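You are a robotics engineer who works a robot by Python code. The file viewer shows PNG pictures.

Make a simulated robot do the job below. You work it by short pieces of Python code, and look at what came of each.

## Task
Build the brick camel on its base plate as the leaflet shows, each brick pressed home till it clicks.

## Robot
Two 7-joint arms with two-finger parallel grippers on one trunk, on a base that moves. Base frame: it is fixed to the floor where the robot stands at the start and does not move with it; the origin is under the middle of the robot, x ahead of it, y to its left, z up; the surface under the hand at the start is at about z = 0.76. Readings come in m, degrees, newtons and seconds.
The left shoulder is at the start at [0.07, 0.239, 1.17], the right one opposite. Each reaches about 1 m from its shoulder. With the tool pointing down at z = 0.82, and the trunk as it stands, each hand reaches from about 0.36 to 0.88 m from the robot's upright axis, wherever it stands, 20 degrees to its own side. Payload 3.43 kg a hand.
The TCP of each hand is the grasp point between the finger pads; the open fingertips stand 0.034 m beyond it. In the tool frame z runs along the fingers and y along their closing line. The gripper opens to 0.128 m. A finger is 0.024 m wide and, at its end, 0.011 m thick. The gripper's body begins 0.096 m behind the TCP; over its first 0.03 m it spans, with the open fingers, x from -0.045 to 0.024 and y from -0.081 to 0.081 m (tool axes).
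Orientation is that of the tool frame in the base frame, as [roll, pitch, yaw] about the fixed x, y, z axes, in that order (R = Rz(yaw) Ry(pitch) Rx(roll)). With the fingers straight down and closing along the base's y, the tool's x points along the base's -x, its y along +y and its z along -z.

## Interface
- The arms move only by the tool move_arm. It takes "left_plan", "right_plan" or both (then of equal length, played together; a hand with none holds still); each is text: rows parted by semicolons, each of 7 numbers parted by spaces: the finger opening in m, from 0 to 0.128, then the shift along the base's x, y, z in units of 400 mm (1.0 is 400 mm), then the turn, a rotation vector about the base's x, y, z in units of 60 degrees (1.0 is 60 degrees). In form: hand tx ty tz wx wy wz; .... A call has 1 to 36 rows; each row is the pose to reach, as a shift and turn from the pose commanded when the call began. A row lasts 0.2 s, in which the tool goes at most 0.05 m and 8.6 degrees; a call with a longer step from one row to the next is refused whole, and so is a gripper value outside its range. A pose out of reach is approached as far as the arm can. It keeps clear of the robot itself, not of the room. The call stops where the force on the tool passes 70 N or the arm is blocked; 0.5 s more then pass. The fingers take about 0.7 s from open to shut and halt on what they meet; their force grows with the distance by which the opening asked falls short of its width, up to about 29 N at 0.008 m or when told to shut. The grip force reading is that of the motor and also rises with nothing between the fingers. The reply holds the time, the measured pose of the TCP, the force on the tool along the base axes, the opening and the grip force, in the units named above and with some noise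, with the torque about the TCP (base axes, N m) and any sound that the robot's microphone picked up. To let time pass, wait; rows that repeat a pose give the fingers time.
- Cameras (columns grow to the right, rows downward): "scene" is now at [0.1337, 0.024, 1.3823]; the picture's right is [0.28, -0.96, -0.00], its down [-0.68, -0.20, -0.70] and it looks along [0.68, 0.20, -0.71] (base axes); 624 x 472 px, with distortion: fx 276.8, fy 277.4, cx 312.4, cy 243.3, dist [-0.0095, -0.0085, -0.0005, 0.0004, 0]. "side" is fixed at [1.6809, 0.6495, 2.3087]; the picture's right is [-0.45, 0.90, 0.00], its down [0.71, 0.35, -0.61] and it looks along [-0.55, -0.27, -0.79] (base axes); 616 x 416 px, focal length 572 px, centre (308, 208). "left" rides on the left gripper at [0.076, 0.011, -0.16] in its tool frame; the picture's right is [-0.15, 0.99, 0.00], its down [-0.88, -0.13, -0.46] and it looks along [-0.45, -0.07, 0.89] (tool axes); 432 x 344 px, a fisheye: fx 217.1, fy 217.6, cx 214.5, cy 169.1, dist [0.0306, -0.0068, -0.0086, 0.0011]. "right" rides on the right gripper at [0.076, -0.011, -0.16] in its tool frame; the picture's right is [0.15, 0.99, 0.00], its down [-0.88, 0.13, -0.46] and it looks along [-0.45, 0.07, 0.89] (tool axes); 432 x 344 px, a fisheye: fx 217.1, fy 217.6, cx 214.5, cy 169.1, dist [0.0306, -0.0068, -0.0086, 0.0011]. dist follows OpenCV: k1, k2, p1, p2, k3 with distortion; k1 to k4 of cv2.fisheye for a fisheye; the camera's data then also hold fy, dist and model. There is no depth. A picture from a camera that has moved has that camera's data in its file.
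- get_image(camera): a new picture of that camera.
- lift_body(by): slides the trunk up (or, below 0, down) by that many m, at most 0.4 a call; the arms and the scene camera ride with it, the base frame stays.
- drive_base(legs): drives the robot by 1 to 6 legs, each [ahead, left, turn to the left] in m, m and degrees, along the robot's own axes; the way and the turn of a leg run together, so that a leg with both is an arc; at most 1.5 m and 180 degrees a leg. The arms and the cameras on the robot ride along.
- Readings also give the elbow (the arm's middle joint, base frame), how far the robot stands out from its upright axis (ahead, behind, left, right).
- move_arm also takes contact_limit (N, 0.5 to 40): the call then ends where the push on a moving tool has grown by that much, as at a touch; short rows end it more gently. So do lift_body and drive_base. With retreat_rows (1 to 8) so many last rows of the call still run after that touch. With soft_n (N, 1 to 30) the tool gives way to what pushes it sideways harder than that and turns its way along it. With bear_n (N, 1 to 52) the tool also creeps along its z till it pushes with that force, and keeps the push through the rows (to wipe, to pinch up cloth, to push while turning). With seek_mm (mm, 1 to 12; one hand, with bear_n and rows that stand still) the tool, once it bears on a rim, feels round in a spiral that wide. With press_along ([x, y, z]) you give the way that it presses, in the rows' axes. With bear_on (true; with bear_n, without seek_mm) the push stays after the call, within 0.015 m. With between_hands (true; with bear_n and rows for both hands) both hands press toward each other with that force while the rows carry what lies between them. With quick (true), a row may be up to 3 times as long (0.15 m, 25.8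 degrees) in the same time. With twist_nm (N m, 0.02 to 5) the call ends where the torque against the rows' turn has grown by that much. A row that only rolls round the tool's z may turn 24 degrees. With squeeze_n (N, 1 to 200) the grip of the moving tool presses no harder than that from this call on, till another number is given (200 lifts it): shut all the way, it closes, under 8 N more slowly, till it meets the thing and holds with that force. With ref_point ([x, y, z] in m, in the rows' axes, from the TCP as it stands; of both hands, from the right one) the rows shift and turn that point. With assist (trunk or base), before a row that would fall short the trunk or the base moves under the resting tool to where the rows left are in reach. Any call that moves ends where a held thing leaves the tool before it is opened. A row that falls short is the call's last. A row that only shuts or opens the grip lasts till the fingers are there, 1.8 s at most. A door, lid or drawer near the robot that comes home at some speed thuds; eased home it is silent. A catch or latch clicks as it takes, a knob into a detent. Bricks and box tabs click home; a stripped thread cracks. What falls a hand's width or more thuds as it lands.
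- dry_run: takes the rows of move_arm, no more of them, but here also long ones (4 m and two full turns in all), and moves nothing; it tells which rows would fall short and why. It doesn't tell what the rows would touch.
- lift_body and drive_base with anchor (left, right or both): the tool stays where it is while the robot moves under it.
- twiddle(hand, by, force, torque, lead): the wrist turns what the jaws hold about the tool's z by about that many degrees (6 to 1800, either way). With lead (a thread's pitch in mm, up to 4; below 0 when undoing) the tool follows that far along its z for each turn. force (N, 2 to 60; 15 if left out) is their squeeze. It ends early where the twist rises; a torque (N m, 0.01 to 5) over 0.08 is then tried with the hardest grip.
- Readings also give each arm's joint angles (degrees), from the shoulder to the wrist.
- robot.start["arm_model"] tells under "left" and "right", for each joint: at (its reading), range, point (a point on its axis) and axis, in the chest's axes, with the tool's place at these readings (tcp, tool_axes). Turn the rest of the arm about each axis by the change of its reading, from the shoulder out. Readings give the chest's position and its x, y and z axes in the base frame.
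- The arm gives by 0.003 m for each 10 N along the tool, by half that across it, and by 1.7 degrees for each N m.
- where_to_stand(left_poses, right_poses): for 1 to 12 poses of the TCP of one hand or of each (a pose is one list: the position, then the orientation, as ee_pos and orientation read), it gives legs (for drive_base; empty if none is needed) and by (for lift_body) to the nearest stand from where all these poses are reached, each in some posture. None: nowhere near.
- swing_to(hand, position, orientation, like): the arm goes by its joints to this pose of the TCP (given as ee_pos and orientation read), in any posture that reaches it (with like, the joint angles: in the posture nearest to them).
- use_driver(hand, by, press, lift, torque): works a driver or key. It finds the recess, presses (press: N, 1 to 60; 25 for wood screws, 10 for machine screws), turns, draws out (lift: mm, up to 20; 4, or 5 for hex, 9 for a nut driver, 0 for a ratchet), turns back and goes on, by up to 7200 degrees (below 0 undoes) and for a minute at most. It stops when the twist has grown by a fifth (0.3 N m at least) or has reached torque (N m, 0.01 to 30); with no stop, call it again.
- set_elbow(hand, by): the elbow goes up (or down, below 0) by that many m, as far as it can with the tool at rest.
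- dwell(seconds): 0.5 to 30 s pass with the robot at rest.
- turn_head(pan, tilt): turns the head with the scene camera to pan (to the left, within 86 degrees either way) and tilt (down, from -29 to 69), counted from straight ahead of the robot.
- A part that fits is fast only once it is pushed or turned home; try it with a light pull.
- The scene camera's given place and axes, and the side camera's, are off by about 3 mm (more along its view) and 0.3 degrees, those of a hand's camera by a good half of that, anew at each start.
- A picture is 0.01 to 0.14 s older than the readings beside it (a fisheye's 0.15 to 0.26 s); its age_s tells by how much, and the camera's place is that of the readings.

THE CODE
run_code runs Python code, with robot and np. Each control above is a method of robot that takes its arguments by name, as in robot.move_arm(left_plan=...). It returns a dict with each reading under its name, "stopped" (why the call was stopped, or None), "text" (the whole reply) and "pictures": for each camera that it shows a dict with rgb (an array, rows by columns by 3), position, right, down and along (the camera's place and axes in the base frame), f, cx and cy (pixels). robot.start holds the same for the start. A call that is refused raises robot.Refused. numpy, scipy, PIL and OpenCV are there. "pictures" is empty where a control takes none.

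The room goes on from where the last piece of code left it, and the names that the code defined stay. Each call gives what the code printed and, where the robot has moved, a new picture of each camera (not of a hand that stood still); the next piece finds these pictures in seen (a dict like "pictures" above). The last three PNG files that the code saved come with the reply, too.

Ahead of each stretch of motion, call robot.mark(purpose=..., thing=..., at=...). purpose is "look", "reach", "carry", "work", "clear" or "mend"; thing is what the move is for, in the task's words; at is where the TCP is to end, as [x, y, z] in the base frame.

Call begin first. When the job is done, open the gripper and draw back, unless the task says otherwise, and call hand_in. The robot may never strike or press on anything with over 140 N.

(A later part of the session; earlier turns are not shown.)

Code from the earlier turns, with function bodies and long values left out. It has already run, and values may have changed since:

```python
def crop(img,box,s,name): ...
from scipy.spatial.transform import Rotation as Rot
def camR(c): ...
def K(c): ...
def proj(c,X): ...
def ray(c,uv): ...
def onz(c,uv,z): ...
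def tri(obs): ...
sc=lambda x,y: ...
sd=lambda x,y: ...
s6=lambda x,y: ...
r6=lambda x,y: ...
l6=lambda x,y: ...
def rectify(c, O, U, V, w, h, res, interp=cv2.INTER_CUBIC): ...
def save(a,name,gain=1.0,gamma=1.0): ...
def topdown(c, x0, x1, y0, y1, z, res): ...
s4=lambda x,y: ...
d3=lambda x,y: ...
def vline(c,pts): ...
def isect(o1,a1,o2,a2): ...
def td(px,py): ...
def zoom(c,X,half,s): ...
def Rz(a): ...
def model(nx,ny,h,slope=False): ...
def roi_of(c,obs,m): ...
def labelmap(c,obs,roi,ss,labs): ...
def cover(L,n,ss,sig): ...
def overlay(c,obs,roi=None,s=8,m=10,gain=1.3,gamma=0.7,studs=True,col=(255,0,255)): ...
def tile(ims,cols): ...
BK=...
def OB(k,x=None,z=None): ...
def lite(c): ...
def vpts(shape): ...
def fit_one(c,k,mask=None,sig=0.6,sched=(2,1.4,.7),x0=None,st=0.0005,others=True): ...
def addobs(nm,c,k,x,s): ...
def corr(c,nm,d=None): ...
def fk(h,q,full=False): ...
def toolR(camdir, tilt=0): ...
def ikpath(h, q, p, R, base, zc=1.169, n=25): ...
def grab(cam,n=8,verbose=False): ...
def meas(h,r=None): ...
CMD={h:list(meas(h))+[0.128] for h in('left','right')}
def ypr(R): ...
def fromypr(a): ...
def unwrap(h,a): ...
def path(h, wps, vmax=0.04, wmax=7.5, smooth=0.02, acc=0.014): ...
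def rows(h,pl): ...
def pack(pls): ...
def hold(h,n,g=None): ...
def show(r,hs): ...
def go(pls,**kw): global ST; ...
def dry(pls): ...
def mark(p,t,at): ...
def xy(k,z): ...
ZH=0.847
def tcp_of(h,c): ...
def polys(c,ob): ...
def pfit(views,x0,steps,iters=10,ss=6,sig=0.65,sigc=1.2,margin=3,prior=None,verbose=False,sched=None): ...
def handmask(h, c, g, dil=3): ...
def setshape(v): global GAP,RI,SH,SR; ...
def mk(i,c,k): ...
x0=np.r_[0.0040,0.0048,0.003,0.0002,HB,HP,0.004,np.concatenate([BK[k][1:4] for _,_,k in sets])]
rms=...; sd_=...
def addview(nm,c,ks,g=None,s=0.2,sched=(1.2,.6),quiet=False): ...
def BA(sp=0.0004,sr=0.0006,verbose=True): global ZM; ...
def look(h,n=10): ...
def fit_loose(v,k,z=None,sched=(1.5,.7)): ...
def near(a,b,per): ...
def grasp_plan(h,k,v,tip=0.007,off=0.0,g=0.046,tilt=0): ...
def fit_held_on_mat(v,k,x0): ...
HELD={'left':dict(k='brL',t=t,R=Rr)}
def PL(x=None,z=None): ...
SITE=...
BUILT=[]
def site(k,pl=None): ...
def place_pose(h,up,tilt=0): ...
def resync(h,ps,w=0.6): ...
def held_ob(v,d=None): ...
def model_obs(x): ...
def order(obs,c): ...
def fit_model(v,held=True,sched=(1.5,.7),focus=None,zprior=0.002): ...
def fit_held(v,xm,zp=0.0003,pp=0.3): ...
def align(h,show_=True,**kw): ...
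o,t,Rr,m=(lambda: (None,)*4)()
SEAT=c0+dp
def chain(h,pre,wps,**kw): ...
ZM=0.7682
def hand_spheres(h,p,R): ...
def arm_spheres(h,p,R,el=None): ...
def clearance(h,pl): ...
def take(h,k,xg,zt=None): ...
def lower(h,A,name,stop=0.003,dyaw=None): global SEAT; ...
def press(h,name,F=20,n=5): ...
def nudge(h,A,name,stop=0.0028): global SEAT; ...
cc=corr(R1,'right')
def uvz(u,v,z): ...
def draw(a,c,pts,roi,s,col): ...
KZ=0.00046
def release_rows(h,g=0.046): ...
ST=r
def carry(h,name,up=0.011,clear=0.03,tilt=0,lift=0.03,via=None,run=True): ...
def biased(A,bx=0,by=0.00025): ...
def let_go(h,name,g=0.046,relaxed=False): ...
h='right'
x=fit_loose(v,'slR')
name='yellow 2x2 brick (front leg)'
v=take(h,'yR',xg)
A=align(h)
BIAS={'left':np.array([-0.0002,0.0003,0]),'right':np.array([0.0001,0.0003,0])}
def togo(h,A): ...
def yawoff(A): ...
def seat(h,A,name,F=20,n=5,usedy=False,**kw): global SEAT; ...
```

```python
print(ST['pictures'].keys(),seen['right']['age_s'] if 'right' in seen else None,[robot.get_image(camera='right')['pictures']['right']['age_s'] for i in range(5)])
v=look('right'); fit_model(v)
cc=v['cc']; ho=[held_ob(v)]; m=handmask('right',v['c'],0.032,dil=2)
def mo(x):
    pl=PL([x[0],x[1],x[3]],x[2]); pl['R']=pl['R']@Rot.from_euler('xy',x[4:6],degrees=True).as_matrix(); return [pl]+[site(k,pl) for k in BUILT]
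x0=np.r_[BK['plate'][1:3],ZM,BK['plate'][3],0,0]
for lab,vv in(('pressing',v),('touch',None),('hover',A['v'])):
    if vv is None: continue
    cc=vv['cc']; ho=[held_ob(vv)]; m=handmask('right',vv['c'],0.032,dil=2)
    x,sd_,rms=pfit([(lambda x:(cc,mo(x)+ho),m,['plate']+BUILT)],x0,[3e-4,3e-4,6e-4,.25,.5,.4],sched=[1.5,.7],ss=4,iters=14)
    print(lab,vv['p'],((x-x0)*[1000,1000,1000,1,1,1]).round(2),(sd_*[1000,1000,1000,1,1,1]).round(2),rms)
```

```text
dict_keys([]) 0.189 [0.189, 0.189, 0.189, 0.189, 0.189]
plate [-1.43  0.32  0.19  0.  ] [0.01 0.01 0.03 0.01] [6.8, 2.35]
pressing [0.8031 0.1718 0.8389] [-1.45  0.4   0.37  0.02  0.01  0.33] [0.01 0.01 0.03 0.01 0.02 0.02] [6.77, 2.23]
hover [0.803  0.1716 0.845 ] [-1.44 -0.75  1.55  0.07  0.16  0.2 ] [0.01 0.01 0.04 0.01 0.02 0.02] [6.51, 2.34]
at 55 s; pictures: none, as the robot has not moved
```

```python
h='right'; p,R=meas(h); F=ST[h+'_contact_force'][2]
CMD[h][0]=np.array([CMD[h][0][0],CMD[h][0][1],p[2]-0.0003-KZ*F]); c0=CMD[h][0]; R=CMD[h][1]
sh=Rz(-70.3)@[-0.0010,0,0]; up=np.array([0,0,KZ*F-0.0004])
pl=[(c0+up*0.9,R,0.0),(c0+up+sh*0.6,R,0.0),(c0+up+sh,R,0.0),(c0+up+sh-[0,0,0.0012],R,0.0),(c0+up+sh-[0,0,0.0018],R,0.0)]
mark('mend',name,pl[-1][0]); r=go({h:pl}); A=align(h,show_=False)
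```

```text
right p [0.8042 0.1731 0.8388] ypr [109.4  -0.1  -0.1] err mm [ 0.8 -0.4  1.4] F [0.5, -0.3, 0.0] T [0.0, -0.05, -0.02] open 0.0303 grip 29.3 
   q [100.3, 18.3, -120.3, 92.4, -80.7, 62.7, -33.3] elbow uvz [ 0.675 -0.193  1.227]
t 56.4 stopped None chest z 1.1672 ["right joints allow a turn about the tool's z of: [210.0, -130.0]"]
cam tcp - cmd [-0.39 -1.34  1.92] ypr [109.5   -0.17  -0.2 ]
plate [-1.2  -0.44  1.24  0.07] [0.01 0.01 0.03 0.01] [6.56, 2.17]
held [ 0.46  0.01 -0.01 -0.77 -0.  ] [0.04 0.04 0.03 0.15 0.03] [10.42, 4.64]
to go (plate axes) mm [ 0.24 -0.32 -2.58] yaw 0.01 tool yaw off 0.26
at 56 s; pictures: scene, side
```

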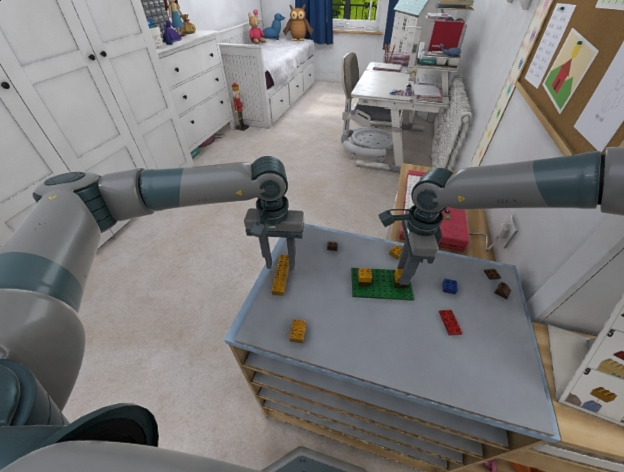

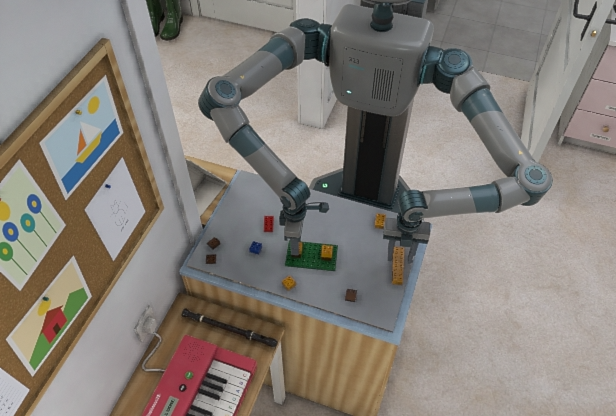

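```python
print('click',press(h,name)); A3=align(h)
```

```text
right p [0.804  0.1729 0.836 ] ypr [109.4   0.   -0.1] err mm [ 0.6 -0.6 -1.4] F [-2.2, -1.9, 18.0] T [-0.13, 0.16, 0.01] open 0.0303 grip 29.4 
   q [99.7, 18.1, -120.3, 91.7, -80.8, 62.7, -33.6] elbow uvz [ 0.675 -0.196  1.224]
t 57.5 stopped None chest z 1.1688 ["right joints allow a turn about the tool's z of: [210.0, -130.0]", 'heard: click']
click True
cam tcp - cmd [-0.58 -2.2  -1.84] ypr [109.49  -0.11  -0.08]
plate [-1.52 -1.23  0.89  0.02] [0.01 0.01 0.03 0.01] [6.61, 2.18]
held [ 0.52  0.06  0.   -0.38 -0.01] [0.03 0.04 0.03 0.14 0.03] [10.04, 4.29]
to go (plate axes) mm [ 0.15 -0.42  0.84] yaw 0.36 tool yaw off 0.23
at 58 s; pictures: scene, right, side, a.png
```

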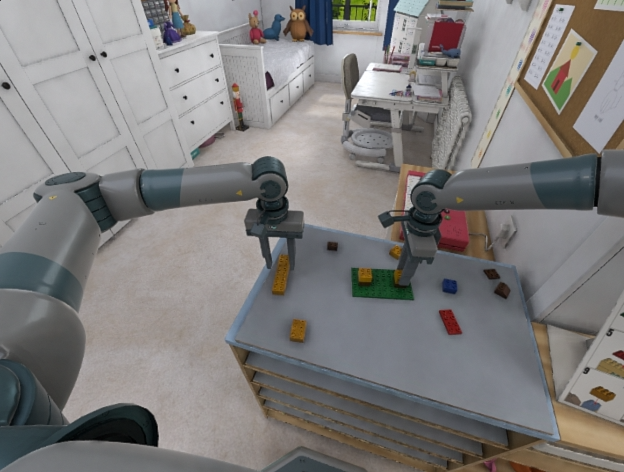

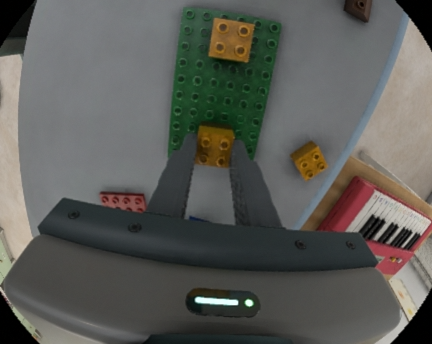

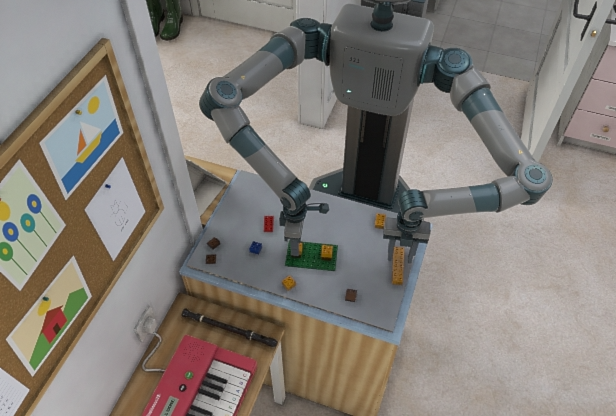

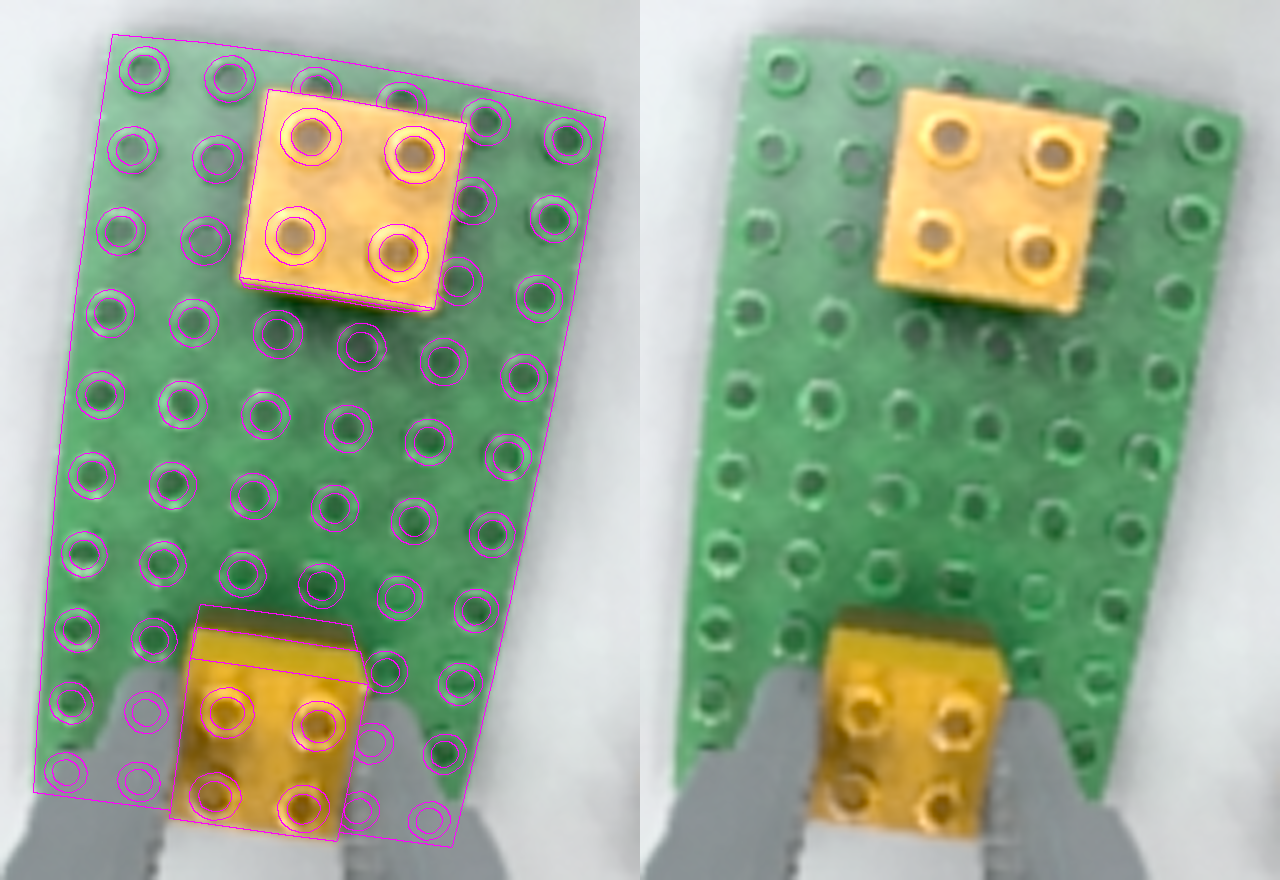

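```python
BIAS={'left':np.array([-0.0002,0.00035,0]),'right':np.array([-0.0001,0.00035,0])}
BK['plate'][1:4]=[0.7882,0.2183,-70.3]
def pairclear(pr,Rr,pl_,Rl):
    C,r=arm_spheres('right',pr,Rr); C2,r2=arm_spheres('left',pl_,Rl); return (np.linalg.norm(C[:,None]-C2[None],axis=2)-r[:,None]-r2[None]).min()
for cd in(27,207):
    print(cd,[round(pairclear(xy('red',z),toolR(cd),xy('plate',0.86),toolR(289.7)),3) for z in(0.835,0.85)])
```

```text
27 [np.float64(-0.012), np.float64(-0.017)]
207 [np.float64(0.031), np.float64(0.033)]
at 58 s; pictures: none, as the robot has not moved
```

```python
h='right'; let_go(h,name); c0=CMD[h][0]
tg=xy('red',0.838)+[-0.001,-0.001,0]; pl=path(h,[(c0+[0,0,0.032],None,None),(tg+[0.008,0.02,0.022],(198,0,0),0.046),(tg,(207.1,0,0),0.046)],wmax=8); clearance(h,pl)
mark('reach','red 2x4 plate',tg); r=go({h:pl})
h='left'; v=look(h); resync(h,[v['p'],meas(h)[0]],0.5); pl,tgt,xg=grasp_plan(h,'y28',v,tip=0.005)
name='yellow 2x8 brick (body)'; mark('reach',name,tgt)
r=go({h:pl+[(pl[-1][0],pl[-1][1],0.0)]})
v=take(h,'y28',xg); HELD[h]['t'][2]-=0.0007; ZG=meas(h)[0][2]
```

```text
right p [0.8044 0.1721 0.8344] ypr [109.4   0.   -0.1] err mm [ 1.  -1.4 -1. ] F [0.1, -0.1, 0.3] T [-0.03, -0.01, 0.02] open 0.0456 grip 0.0 
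   q [99.8, 18.2, -120.3, 92.1, -81.0, 62.7, -33.3] elbow uvz [ 0.678 -0.194  1.222]
t 58.6 stopped None chest z 1.168 ["right joints allow a turn about the tool's z of: [210.0, -130.0]"]
clearance to other arm 0.115, wall 0.090, leaflet 0.109
right p [0.7385 0.0348 0.8385] ypr [207.1   0.1  -0.4] err mm [ 0.7 -0.9  0.5] F [-0.4, -1.1, 0.0] T [0.01, 0.0, 0.03] open 0.0456 grip 0.1 
   q [101.6, 38.7, -121.4, 113.8, -91.4, 64.0, -127.3] elbow uvz [ 0.612 -0.333  1.224]
t 62.8 stopped None chest z 1.1692 ["right joints allow a turn about the tool's z of: [300.0, -40.0]"]
resync [ 0.3588 -0.5487  0.0461]
fit y28 [ 1.18 -0.53 -0.24] [6.5, 3.36]
shift [  0.1451   0.3423 -39.8461] turn -0.2740767055229014
left p [0.7023 0.4794 0.8066] ypr [198.5  -0.1   0.4] err mm [-1.5 -0.4 -0.6] F [0.5, 1.0, -0.9] T [0.04, 0.03, 0.01] open 0.031 grip 29.0 
   q [71.7, 46.2, -84.3, 109.2, -104.4, 86.6, -105.6] elbow uvz [0.566 0.681 1.072]
t 64.3 stopped None chest z 1.1692 ["left joints allow a turn about the tool's z of: [60.0, -290.0]"]
cam tcp - cmd [-1.79 -1.12 -0.88] read [-1.5  -0.42 -0.6 ]
moved [-0.09 -1.35 -0.17] in tool [-2.19 -1.12 38.63] rel yaw -179.81 [10.49, 5.79]
at 64 s; pictures: scene, right, left, side, b.png
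```

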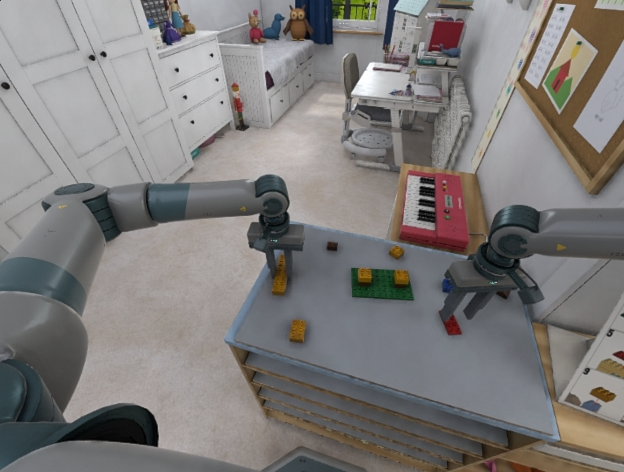

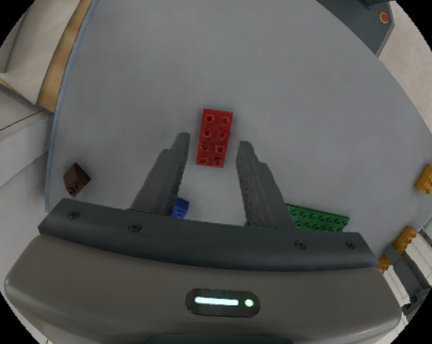

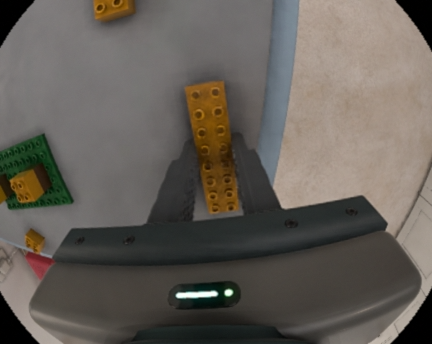

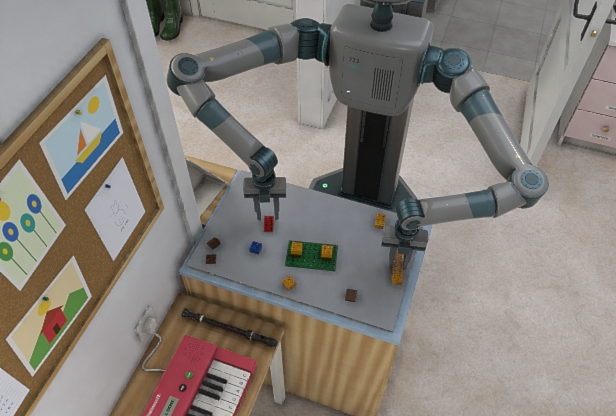

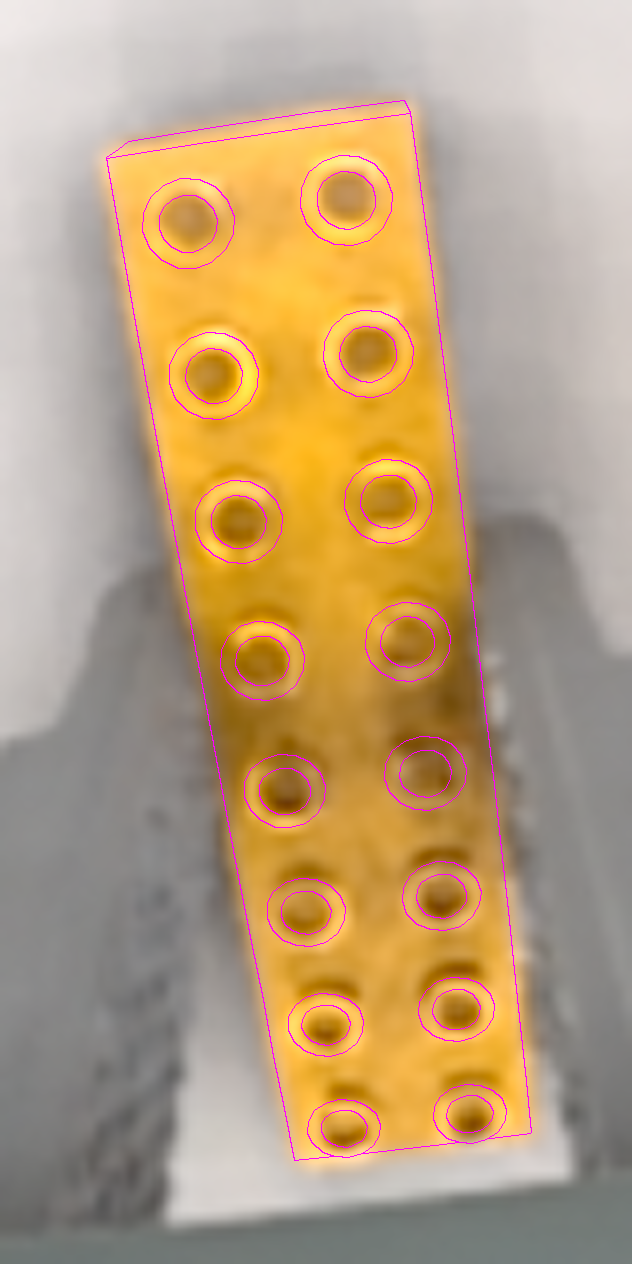

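```python
def carry(h,name,up=0.009,clear=0.03,tilt=0,lift=0.03,via=None,run=True,off=(0,0,0)):
    p,a=place_pose(h,up,tilt); p=p+off; c0=CMD[h][0]; a0=unwrap(h,ypr(CMD[h][1])); a=unwrap(h,a)
    zt=max(p[2]+clear,c0[2]+lift); l=c0-CMD[h][1][:,2]*lift
    wp=[(l,None,None)]+(via if via else [(np.r_[(l[:2]*0.55+p[:2]*0.45),zt+0.004],a0*0.5+a*0.5,None)])+[(np.r_[p[:2],zt-0.004],a,None),(p+[0,0,0.007],a,None)]
    pl=path(h,wp,wmax=8,smooth=0.016); pl+=[(p+[0,0,z],pl[-1][1],0.0) for z in(0.003,0.001,0.0002,0)]; clearance(h,pl)
    if run: mark('carry',name,p); go({h:pl})
    return pl
pl=carry('left',name,lift=0.04); A=align('left')
```

```text
clearance to other arm 0.027, wall 0.257, leaflet 0.270
left p [0.7881 0.2167 0.859 ] ypr [289.6  -0.1   0.1] err mm [ 0.2  0.8 -0.9] F [1.1, -0.2, 0.1] T [-0.01, -0.02, 0.04] open 0.031 grip 29.1 
   q [76.0, 10.5, -80.4, 86.3, -104.6, 95.7, -3.3] elbow uvz [0.679 0.439 1.073]
t 69.3 stopped None chest z 1.1691 ["left joints allow a turn about the tool's z of: [170.0, -180.0]"]
cam tcp - cmd [ 0.2  -0.24 -0.97] ypr [289.62  -0.11   0.02]
plate [-0.13  1.1   0.99 -0.17] [0.03 0.02 0.08 0.02] [7.46, 2.73]
held [ 0.42  0.25 -0.11 -0.05 -0.03] [0.02 0.02 0.03 0.02 0.03] [9.46, 4.24]
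to go (plate axes) mm [-1.87  0.38 -7.16] yaw 0.05 tool yaw off -0.09
at 69 s; pictures: scene, left, side, a.png
```

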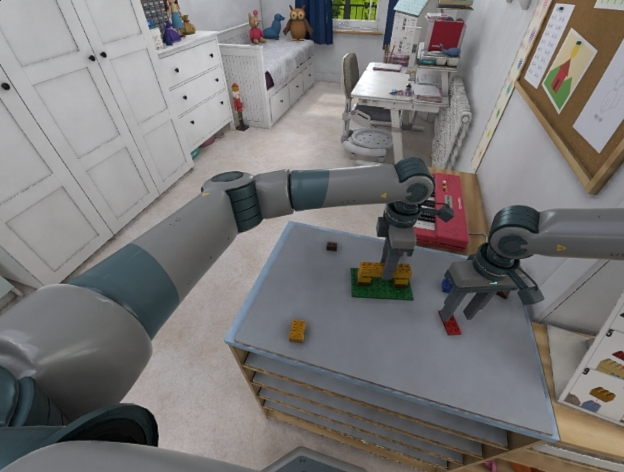

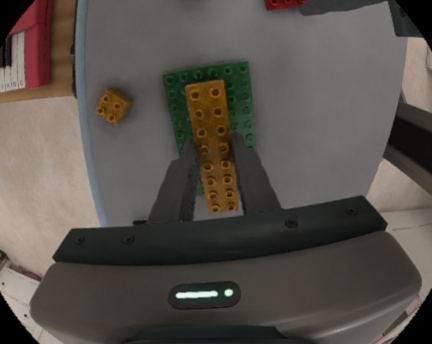

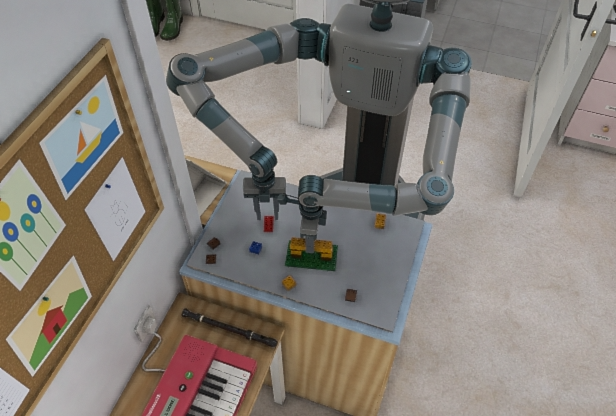

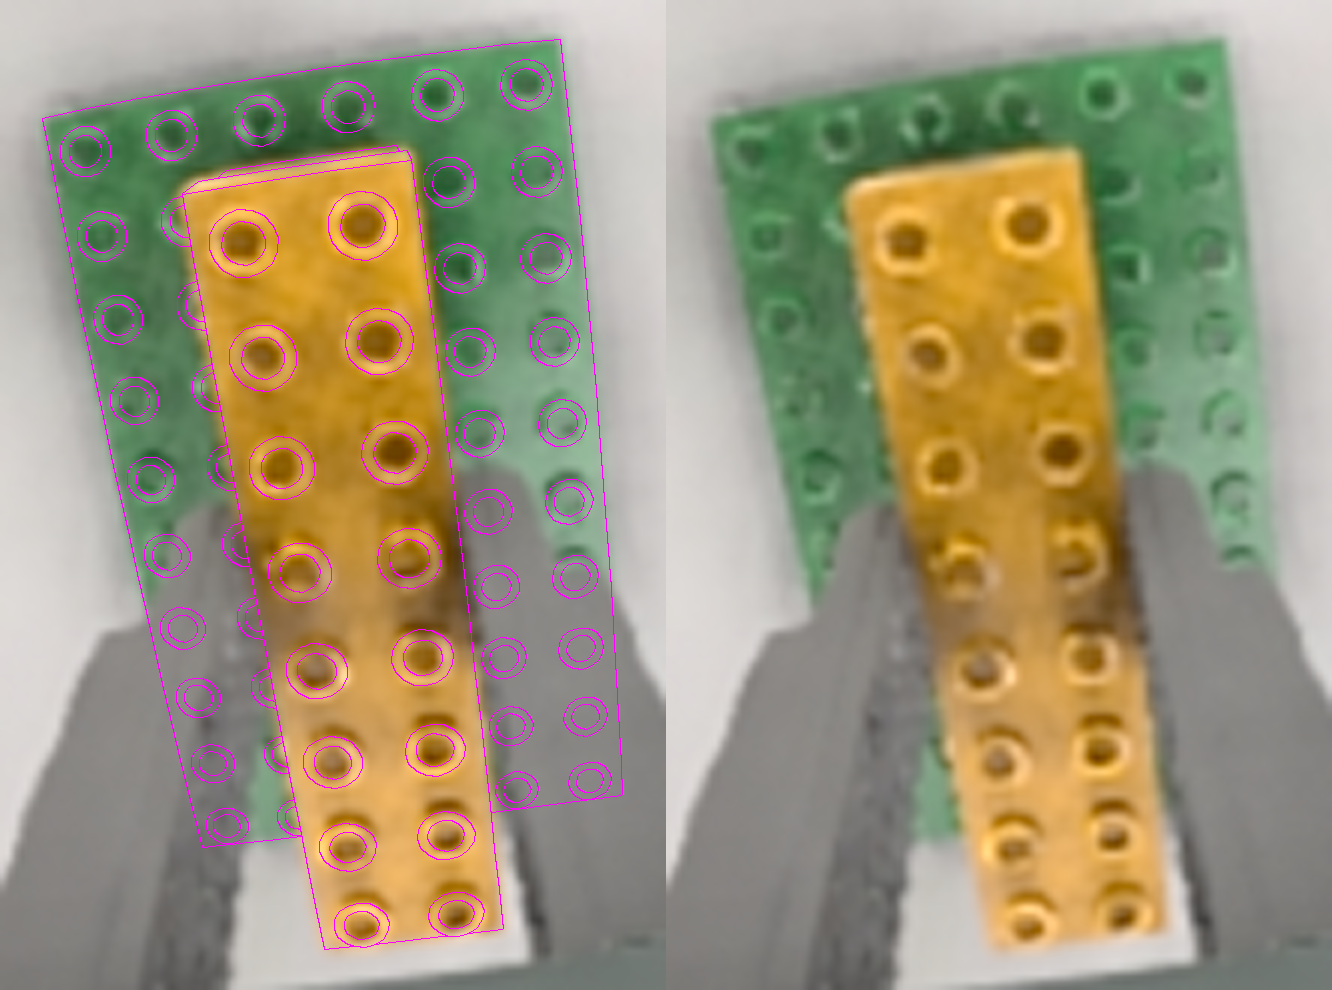

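```python
def glide(h,tgt,R,fr=(0.6,0.9,0.99,1.0)):
    c0=CMD[h][0]; return [(c0+(tgt-c0)*f,R,0.0) for f in fr]
def enter(h,A,name,usedy=False,tol=0.00045,purpose='carry',**kw):
    # line up in the air, then sink onto the studs; heights from the arm's reading
    global SEAT
    zs=ZG+SITE[HELD[h]['k']][1]-0.0005
    for it in range(4):
        dp=togo(h,A); up=meas(h)[0][2]-zs; dy=A['dy'] if usedy else yawoff(A); c0=CMD[h][0]; SEAT=c0+[dp[0],dp[1],-up]; R=Rz(dy if abs(dy)>0.15 else 0)@CMD[h][1]
        print('>> off %.2f mm, up %.2f'%(np.linalg.norm(dp[:2])*1000,up*1000))
        if np.linalg.norm(dp[:2])<tol+0.0001*it and (not usedy or abs(dy)<0.3): break
        if it==3: return False,A
        z=min(up,max(0.0062,up-0.003)); mark(purpose,name,SEAT+[0,0,z]); go({h:glide(h,SEAT+[0,0,z],R)}); A=align(h,show_=False,**kw)
    mark(purpose,name,SEAT+[0,0,0.0024]); go({h:glide(h,SEAT+[0,0,0.0024],R,(0.45,0.8,0.96,1))}); A=align(h,show_=False,**kw)
    up=meas(h)[0][2]-zs; print('>> now off %.2f mm, up %.2f'%(np.linalg.norm(togo(h,A)[:2])*1000,up*1000))
    return up<0.0037,A
h='left'; v=A['v']; d=fit_held(v,A['xm'],zp=0.03,pp=30)
ok,A=enter(h,A,name,usedy=True); print(ok)
```

```text
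held [ 1.06  0.32 -1.61 -0.06  0.35] [0.05 0.02 0.09 0.02 0.08] [9.27, 4.18]
>> off 2.19 mm, up 8.10
left p [0.7882 0.2189 0.8573] ypr [289.6  -0.1   0.1] err mm [ 0.3  0.9 -0.7] F [-0.6, 0.5, -0.7] T [-0.03, 0.02, -0.02] open 0.031 grip 28.4 
   q [75.9, 10.7, -80.5, 86.3, -104.7, 95.5, -3.5] elbow uvz [0.678 0.441 1.07 ]
t 70.3 stopped None chest z 1.1691 ["left joints allow a turn about the tool's z of: [170.0, -180.0]"]
cam tcp - cmd [ 0.59  0.23 -1.75] ypr [289.55  -0.25   0.04]
plate [0.03 1.47 0.51 0.05] [0.03 0.02 0.08 0.03] [7.48, 2.73]
held [ 0.36  0.18 -0.07 -0.02 -0.05] [0.02 0.02 0.03 0.02 0.03] [9.59, 4.26]
to go (plate axes) mm [ 0.18 -0.69 -4.9 ] yaw 0.37 tool yaw off 0.21
>> off 0.34 mm, up 6.40
left p [0.7873 0.22   0.8579] ypr [290.   0.   0.] err mm [-0.2  2.1  0.1] F [0.4, 0.8, 0.5] T [-0.01, -0.01, 0.02] open 0.031 grip 29.0 
   q [75.8, 10.7, -80.5, 86.4, -104.7, 95.6, -2.9] elbow uvz [0.678 0.438 1.071]
t 71.2 stopped None chest z 1.1691 ["left joints allow a turn about the tool's z of: [170.0, -180.0]"]
cam tcp - cmd [-0.24  0.05 -1.55] ypr [290.09  -0.08  -0.04]
plate [-0.06  1.17  0.39 -0.12] [0.03 0.02 0.08 0.02] [7.4, 2.8]
held [ 0.37  0.3  -0.09 -0.11 -0.04] [0.02 0.02 0.03 0.02 0.03] [9.58, 4.3]
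to go (plate axes) mm [ 0.67  0.5  -5.05] yaw -0.43 tool yaw off -0.51
>> off 0.97 mm, up 7.00
left p [0.7882 0.2178 0.8558] ypr [289.6   0.    0. ] err mm [-0.3  0.  -1.2] F [-0.9, 0.2, -0.9] T [-0.01, 0.04, -0.03] open 0.031 grip 29.1 
   q [75.9, 10.6, -80.5, 86.2, -104.6, 95.6, -3.5] elbow uvz [0.678 0.441 1.073]
t 72.1 stopped None chest z 1.1691 ["left joints allow a turn about the tool's z of: [170.0, -180.0]"]
cam tcp - cmd [ 0.11 -1.03 -0.79] ypr [289.52   0.03  -0.05]
plate [0.49 0.05 0.92 0.01] [0.02 0.02 0.07 0.02] [7.69, 2.83]
held [ 0.4   0.25 -0.07 -0.08 -0.02] [0.02 0.02 0.03 0.02 0.03] [10.03, 4.49]
to go (plate axes) mm [ 0.34 -0.23 -4.47] yaw 0.31 tool yaw off 0.19
>> off 0.18 mm, up 4.90
False
at 72 s; pictures: scene, side
```

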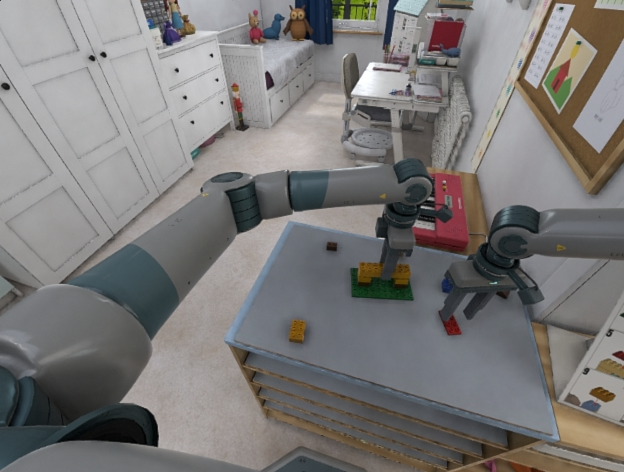

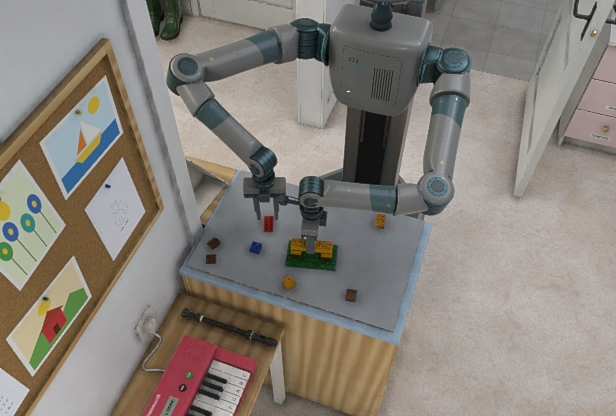

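```python
zs=ZG+SITE['y28'][1]-0.0005
mark('carry',name,SEAT+[0,0,0.0022]); go({h:glide(h,SEAT+[0,0,0.0022],Rz(0.08)@CMD[h][1],(0.45,0.8,0.96,1))}); A=align(h,show_=False); print('up',meas(h)[0][2]-zs)
```

```text
left p [0.7877 0.2183 0.8564] ypr [289.6   0.    0. ] err mm [-1.   0.6  2.1] F [0.1, -0.6, 2.0] T [0.02, 0.03, 0.01] open 0.031 grip 28.9 
   q [75.8, 10.5, -80.6, 85.9, -104.7, 95.4, -3.7] elbow uvz [0.679 0.439 1.071]
t 73.2 stopped None chest z 1.1691 ["left joints allow a turn about the tool's z of: [170.0, -180.0]"]
cam tcp - cmd [-0.33  0.07  0.72] ypr [289.58  -0.11  -0.02]
plate [-0.05  1.91  0.91  0.07] [0.02 0.02 0.08 0.02] [7.54, 2.69]
held [ 0.37  0.27 -0.1  -0.06 -0.04] [0.02 0.02 0.03 0.02 0.03] [9.43, 4.29]
to go (plate axes) mm [-0.62 -0.19 -3.31] yaw 0.31 tool yaw off 0.18
up 0.00550000000000006
at 73 s; pictures: scene, side
```

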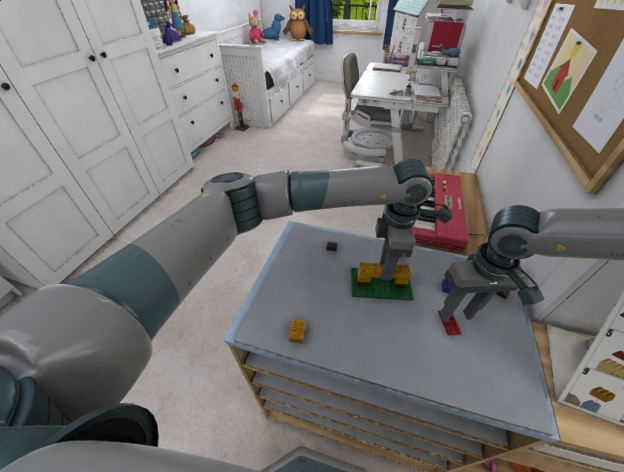

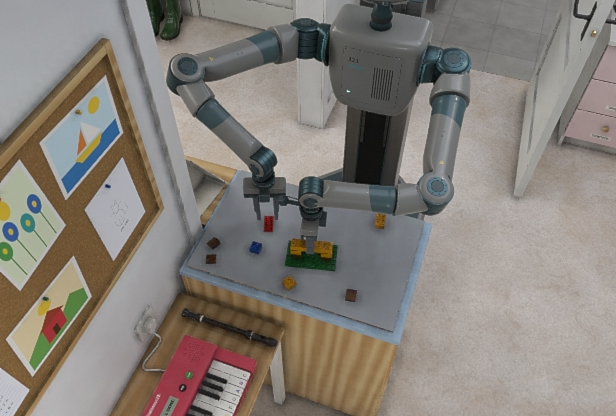

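```python
def slide(h,A,name,down=0.0006,gain=1.0,purpose='carry',**kw):
    dp=togo(h,A); tgt=CMD[h][0]+[dp[0]*gain,dp[1]*gain,-down]; mark(purpose,name,tgt)
    go({h:glide(h,tgt,CMD[h][1],(0.6,0.95,1.0))}); return align(h,show_=False,**kw)
A=slide(h,A,name)
```

```text
left p [0.7876 0.2185 0.8562] ypr [289.6  -0.1   0.1] err mm [-0.9 -0.   2.5] F [1.9, -1.1, 4.5] T [-0.03, -0.07, 0.03] open 0.031 grip 29.1 
   q [75.7, 10.6, -80.6, 86.1, -104.8, 95.4, -3.6] elbow uvz [0.679 0.439 1.071]
t 73.8 stopped None chest z 1.1692 ["left joints allow a turn about the tool's z of: [170.0, -180.0]"]
cam tcp - cmd [ 1.17 -1.5  -0.27] ypr [289.52  -0.19   0.02]
plate [ 1.66  0.28 -0.09 -0.08] [0.02 0.02 0.08 0.02] [7.75, 2.96]
held [ 0.35  0.24 -0.11 -0.06 -0.03] [0.02 0.02 0.03 0.02 0.03] [10.02, 4.6]
to go (plate axes) mm [ 0.3  -0.23 -2.72] yaw 0.23 tool yaw off 0.1
at 74 s; pictures: scene, side
```

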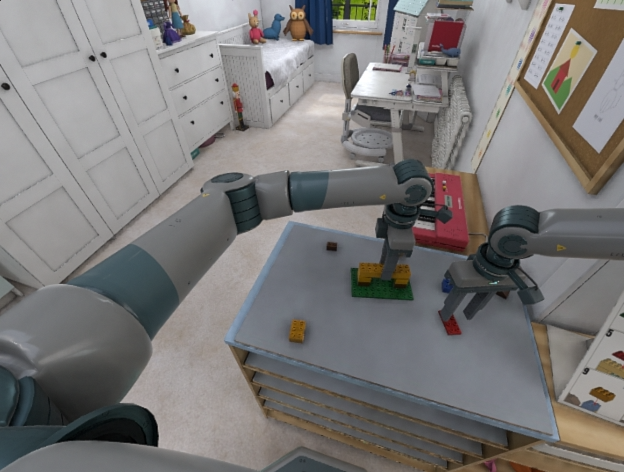

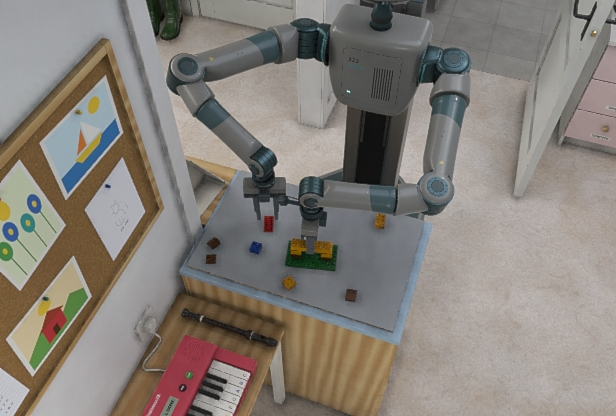

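```python
print('click',press(h,name,F=30,n=6)); A3=align(h); d=fit_held(A3['v'],A3['xm'],zp=0.03,pp=30)
```

```text
left p [0.7874 0.2193 0.8518] ypr [289.6  -0.2   0.3] err mm [-1.1  0.8 -1.9] F [-1.8, 0.8, 29.4] T [-0.08, -0.03, 0.01] open 0.031 grip 29.2 
   q [75.4, 10.4, -80.8, 85.5, -105.2, 94.9, -4.0] elbow uvz [0.681 0.44  1.068]
t 75.2 stopped None chest z 1.1698 ["left joints allow a turn about the tool's z of: [170.0, -180.0]", 'heard: click']
click True
cam tcp - cmd [-0.99 -0.82 -3.25] ypr [289.53  -0.21   0.26]
plate [-0.39  1.02  0.68 -0.14] [0.02 0.02 0.07 0.02] [7.36, 2.63]
held [ 0.39  0.23 -0.07 -0.06 -0.04] [0.02 0.02 0.03 0.02 0.03] [9.68, 4.3]
to go (plate axes) mm [ 0.23 -0.29  1.06] yaw 0.16 tool yaw off 0.03
held [ 1.43  0.36 -2.22 -0.08  0.74] [0.05 0.02 0.09 0.02 0.08] [9.5, 4.27]
at 75 s; pictures: scene, left, side, a.png
```

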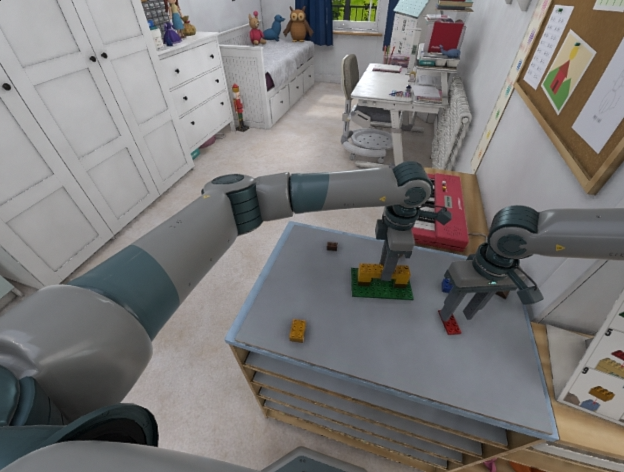

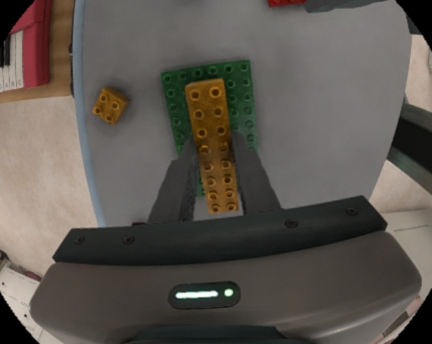

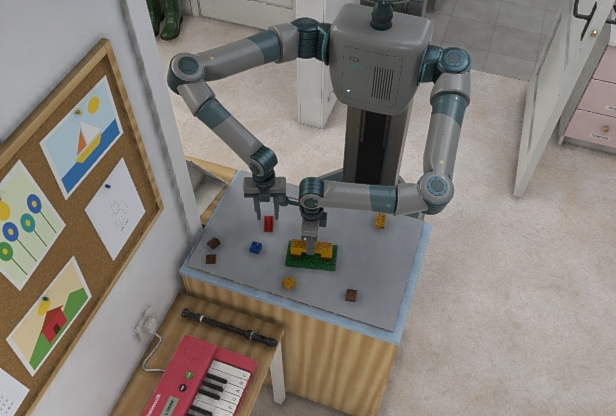

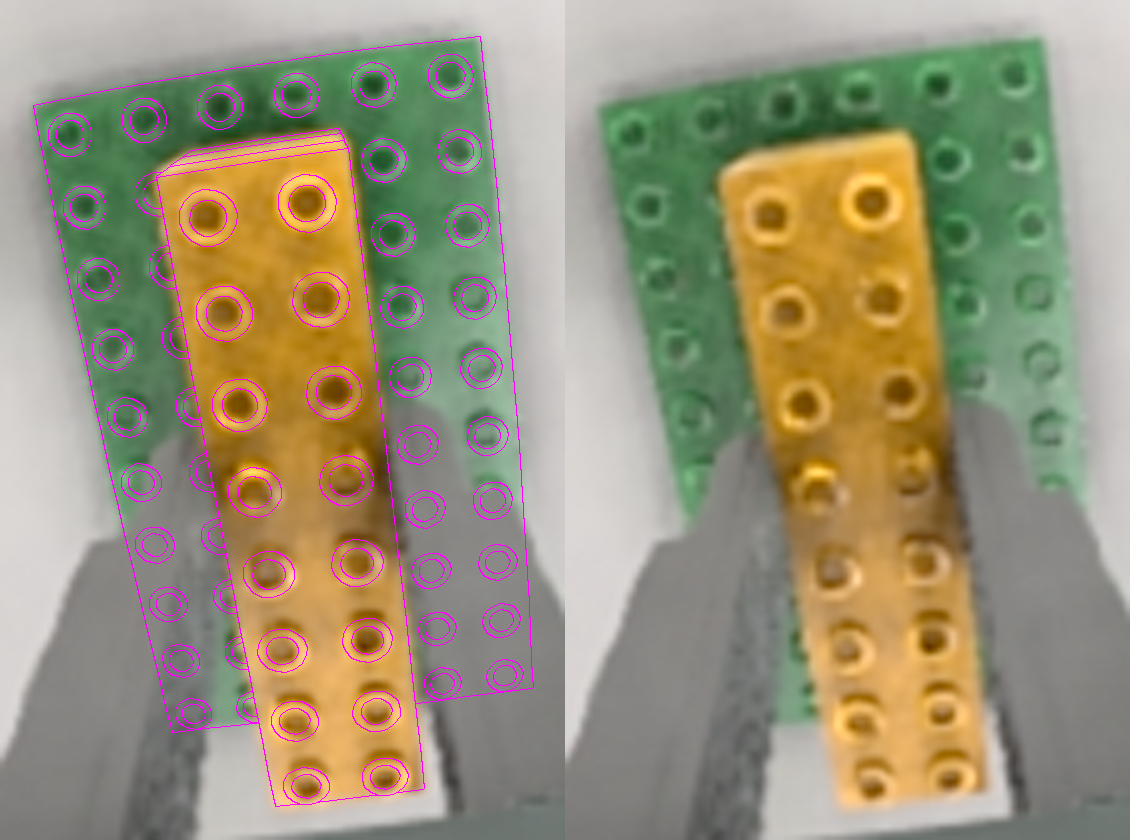

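```python
h='left'; let_go(h,name); c0=CMD[h][0]
tg=xy('slL',ZH); pl=path(h,[(c0+[0,0,0.035],None,None),(tg+[-0.012,-0.03,0.03],(205,0,0),0.048),(tg,(195.1,0,0),0.048)],wmax=8); clearance(h,pl)
mark('reach','brown slope brick (back of the hump)',tg); r=go({h:pl})
h='right'; v=look(h); resync(h,[v['p'],meas(h)[0]],0.5); pl,tgt,xg=grasp_plan(h,'red',v,tip=0.004,g=0.042)
name='red 2x4 plate'; mark('reach',name,tgt-[0,0,0.0027])
r=go({h:pl}); R=CMD[h][1]; c0=CMD[h][0].copy()
pl=[(c0-[0,0,z],R,0.042) for z in(0.002,0.0035,0.005,0.0062,0.0074)]
r=go({h:pl},contact_limit=2.5)
vt=look(h); print(vt['p'])
```

```text
left p [0.7881 0.2183 0.8493] ypr [289.6   0.1  -0. ] err mm [-0.4 -0.2 -1.9] F [0.1, 0.2, -0.2] T [0.0, 0.0, -0.05] open 0.046 grip 0.1 
   q [75.5, 10.5, -81.0, 85.8, -105.1, 95.0, -3.7] elbow uvz [0.676 0.438 1.067]
t 76.4 stopped None chest z 1.1697 ["left joints allow a turn about the tool's z of: [170.0, -180.0]"]
clearance to other arm 0.029, wall 0.259, leaflet 0.273
left p [0.8674 0.391  0.8484] ypr [195.2  -0.1   0.1] err mm [1.1 0.6 1.4] F [-0.1, 0.3, -0.5] T [-0.03, 0.0, -0.05] open 0.0476 grip 0.0 
   q [80.0, 22.9, -84.8, 74.1, -99.2, 88.4, -120.7] elbow uvz [0.665 0.53  1.102]
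t 80.2 stopped None chest z 1.1685 ["left joints allow a turn about the tool's z of: [50.0, -300.0]"]
resync [-0.766  -0.6246 -0.0401]
fit red [-0.66 -1.05 -0.19] [4.63, 2.23]
shift [  2.9195   2.8559 -31.7599] turn -0.12983958661720862
right p [0.7406 0.0405 0.8071] ypr [207.1   0.   -0.4] err mm [0.7 2.6 0.9] F [-0.5, 0.3, 0.3] T [0.03, 0.0, -0.01] open 0.0425 grip 0.0 
   q [98.0, 37.3, -121.9, 111.7, -94.2, 62.2, -126.7] elbow uvz [ 0.62  -0.324  1.203]
t 81.2 stopped None chest z 1.1685 ["right joints allow a turn about the tool's z of: [300.0, -40.0]"]
right p [0.7406 0.0402 0.8029] ypr [207.1   0.1  -0.4] err mm [0.7 2.3 4.1] F [-0.5, 0.2, 1.1] T [0.01, -0.01, -0.02] open 0.0425 grip 0.1 
   q [98.6, 37.0, -123.0, 111.6, -94.0, 61.3, -126.6] elbow uvz [ 0.622 -0.321  1.204]
t 82.7 stopped stopped in row 5 (right hand): the force on the tool changed by as much as was asked; the commanded pose now lies on the row's line, as far along as the tool got chest z 1.1671 ["right joints allow a turn about the tool's z of: [300.0, -40.0]", "stopped in row 5 (right hand): the force on the tool changed by as much as was asked; the commanded pose now lies on the row's line, as far along as the tool got"]
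[0.7386 0.0376 0.8029]
at 83 s; pictures: scene, right, left, side
```

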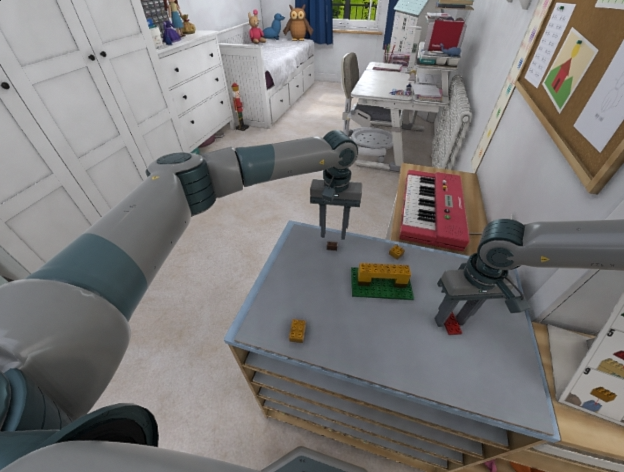

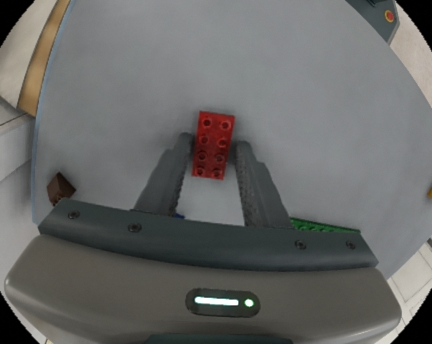

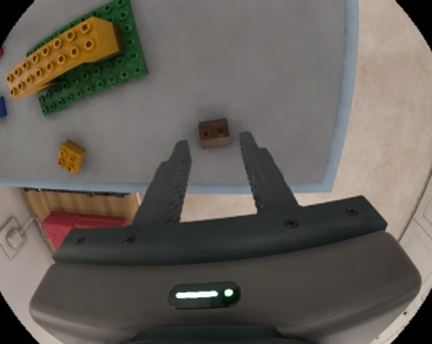

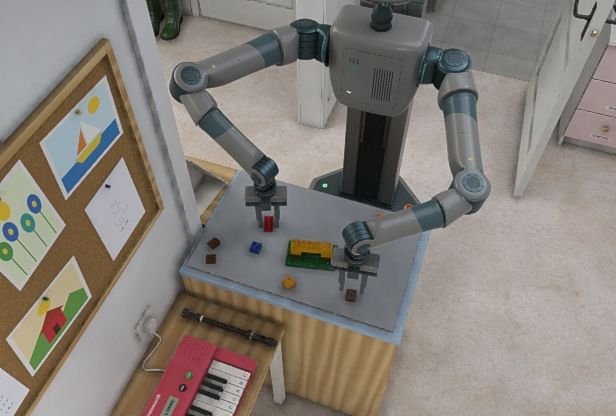

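```python
def fitz(v,k,x0,g=None):
    cc=v['cc']; m=handmask(v['h'],v['c'],g or v['g'],dil=1)
    x,sd_,rms=pfit([(lambda x:(cc,[OB(k,x[:3],x[3])]),m,[k])],np.r_[x0,ZM],[3e-4,3e-4,.5,8e-4],sched=[1.5,.7])
    t=(OB(k,x[:3],x[3])['p']-v['p'])@v['R']; print('in tool',(t*1000).round(2),'sd z',sd_[3]*1000,rms); return x,t
x,t0=fitz(vt,'red',xg)
CMD[h][0]=np.array([CMD[h][0][0],CMD[h][0][1],0.8022]); d=vt['R']@[t0[0],t0[1]-0.0008,0]
tg=CMD[h][0]+[d[0],d[1],0.0018]; print(d*1000)
mark('reach',name,tg); r=go({h:[(tg,R,0.042),(tg,R,0.0)]})
v=look(h); x,t1=fitz(v,'red',x[:3],0.032); ZG=meas(h)[0][2]
```

```text
in tool [ 0.42 -1.19 34.76] sd z 0.11430769318151264 [6.52, 3.42]
[ 0.5344 -1.9602 -0.015 ]
right p [0.7421 0.0358 0.8055] ypr [207.1   0.   -0.4] err mm [ 1.6 -0.2  1.5] F [0.5, 0.4, 0.8] T [-0.02, -0.02, 0.05] open 0.0306 grip 29.1 
   q [98.8, 37.4, -122.9, 111.6, -93.7, 61.4, -127.1] elbow uvz [ 0.618 -0.323  1.208]
t 83.5 stopped None chest z 1.1671 ["right joints allow a turn about the tool's z of: [300.0, -40.0]"]
in tool [-0.47  0.55 36.34] sd z 0.12141639482784851 [5.65, 4.33]
at 84 s; pictures: scene, right, side
```

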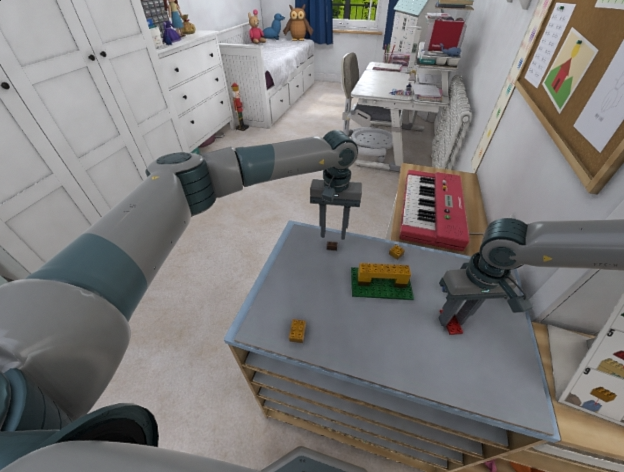

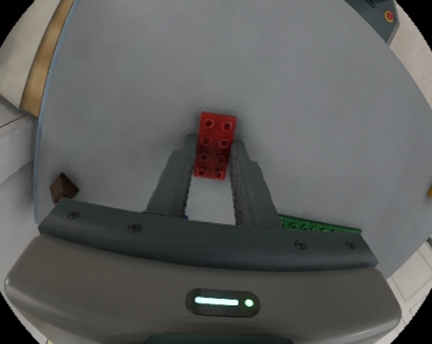

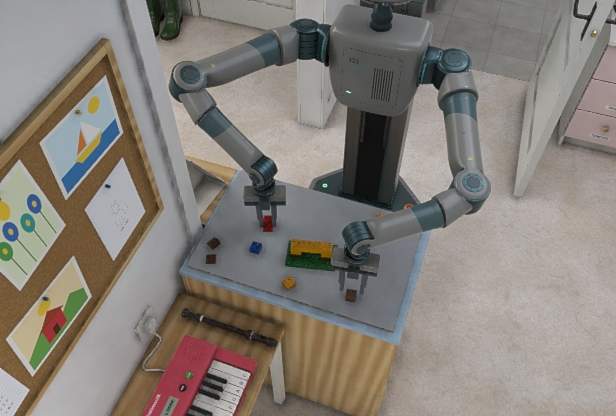

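```python
v=take(h,'red',x[:3],zt=0.0359); ZG=0.8048
p,a=place_pose(h,0.009)
for z in(0.847,0.809):
    for dz in(0,0.03): print(z,dz,pairclear(p+[0,0,dz],toolR(a[0]),xy('slL',z),toolR(195)), pairclear(p+[0,0,dz-0.009],toolR(a[0]),xy('slL',z),toolR(195)))
for h_,pp,RR in(('right',p,toolR(a[0])),('left',xy('slL',0.809),toolR(195))): print(h_,hand_spheres(h_,pp,RR)[0][:4])
crop(grab('scene',3)['rgb'],(280,110,560,340),5,'a.png')
```

```text
cam tcp - cmd [-0.63 -1.    0.25] read [ 1.62 -0.17  1.5 ]
moved [-0.09 -0.1   0.02] in tool [-0.35  0.5  35.9 ] rel yaw 179.92 [5.68, 4.39]
0.847 0 0.019887565159945803 0.017161448232349844
0.847 0.03 0.034413304758106625 0.029299445934602736
0.809 0 0.039396745136342615 0.033817966861347346
0.809 0.03 0.04647812498589789 0.047744148733236805
right [[0.7423 0.3095 1.0471]
 [0.7597 0.2786 1.0571]
 [0.7822 0.2335 1.0671]
 [0.7822 0.2335 1.1171]]
left [[0.7811 0.38   0.979 ]
 [0.8164 0.3832 0.989 ]
 [0.8663 0.3904 0.999 ]
 [0.8663 0.3904 1.049 ]]
at 84 s; pictures: b.png, a.png
```

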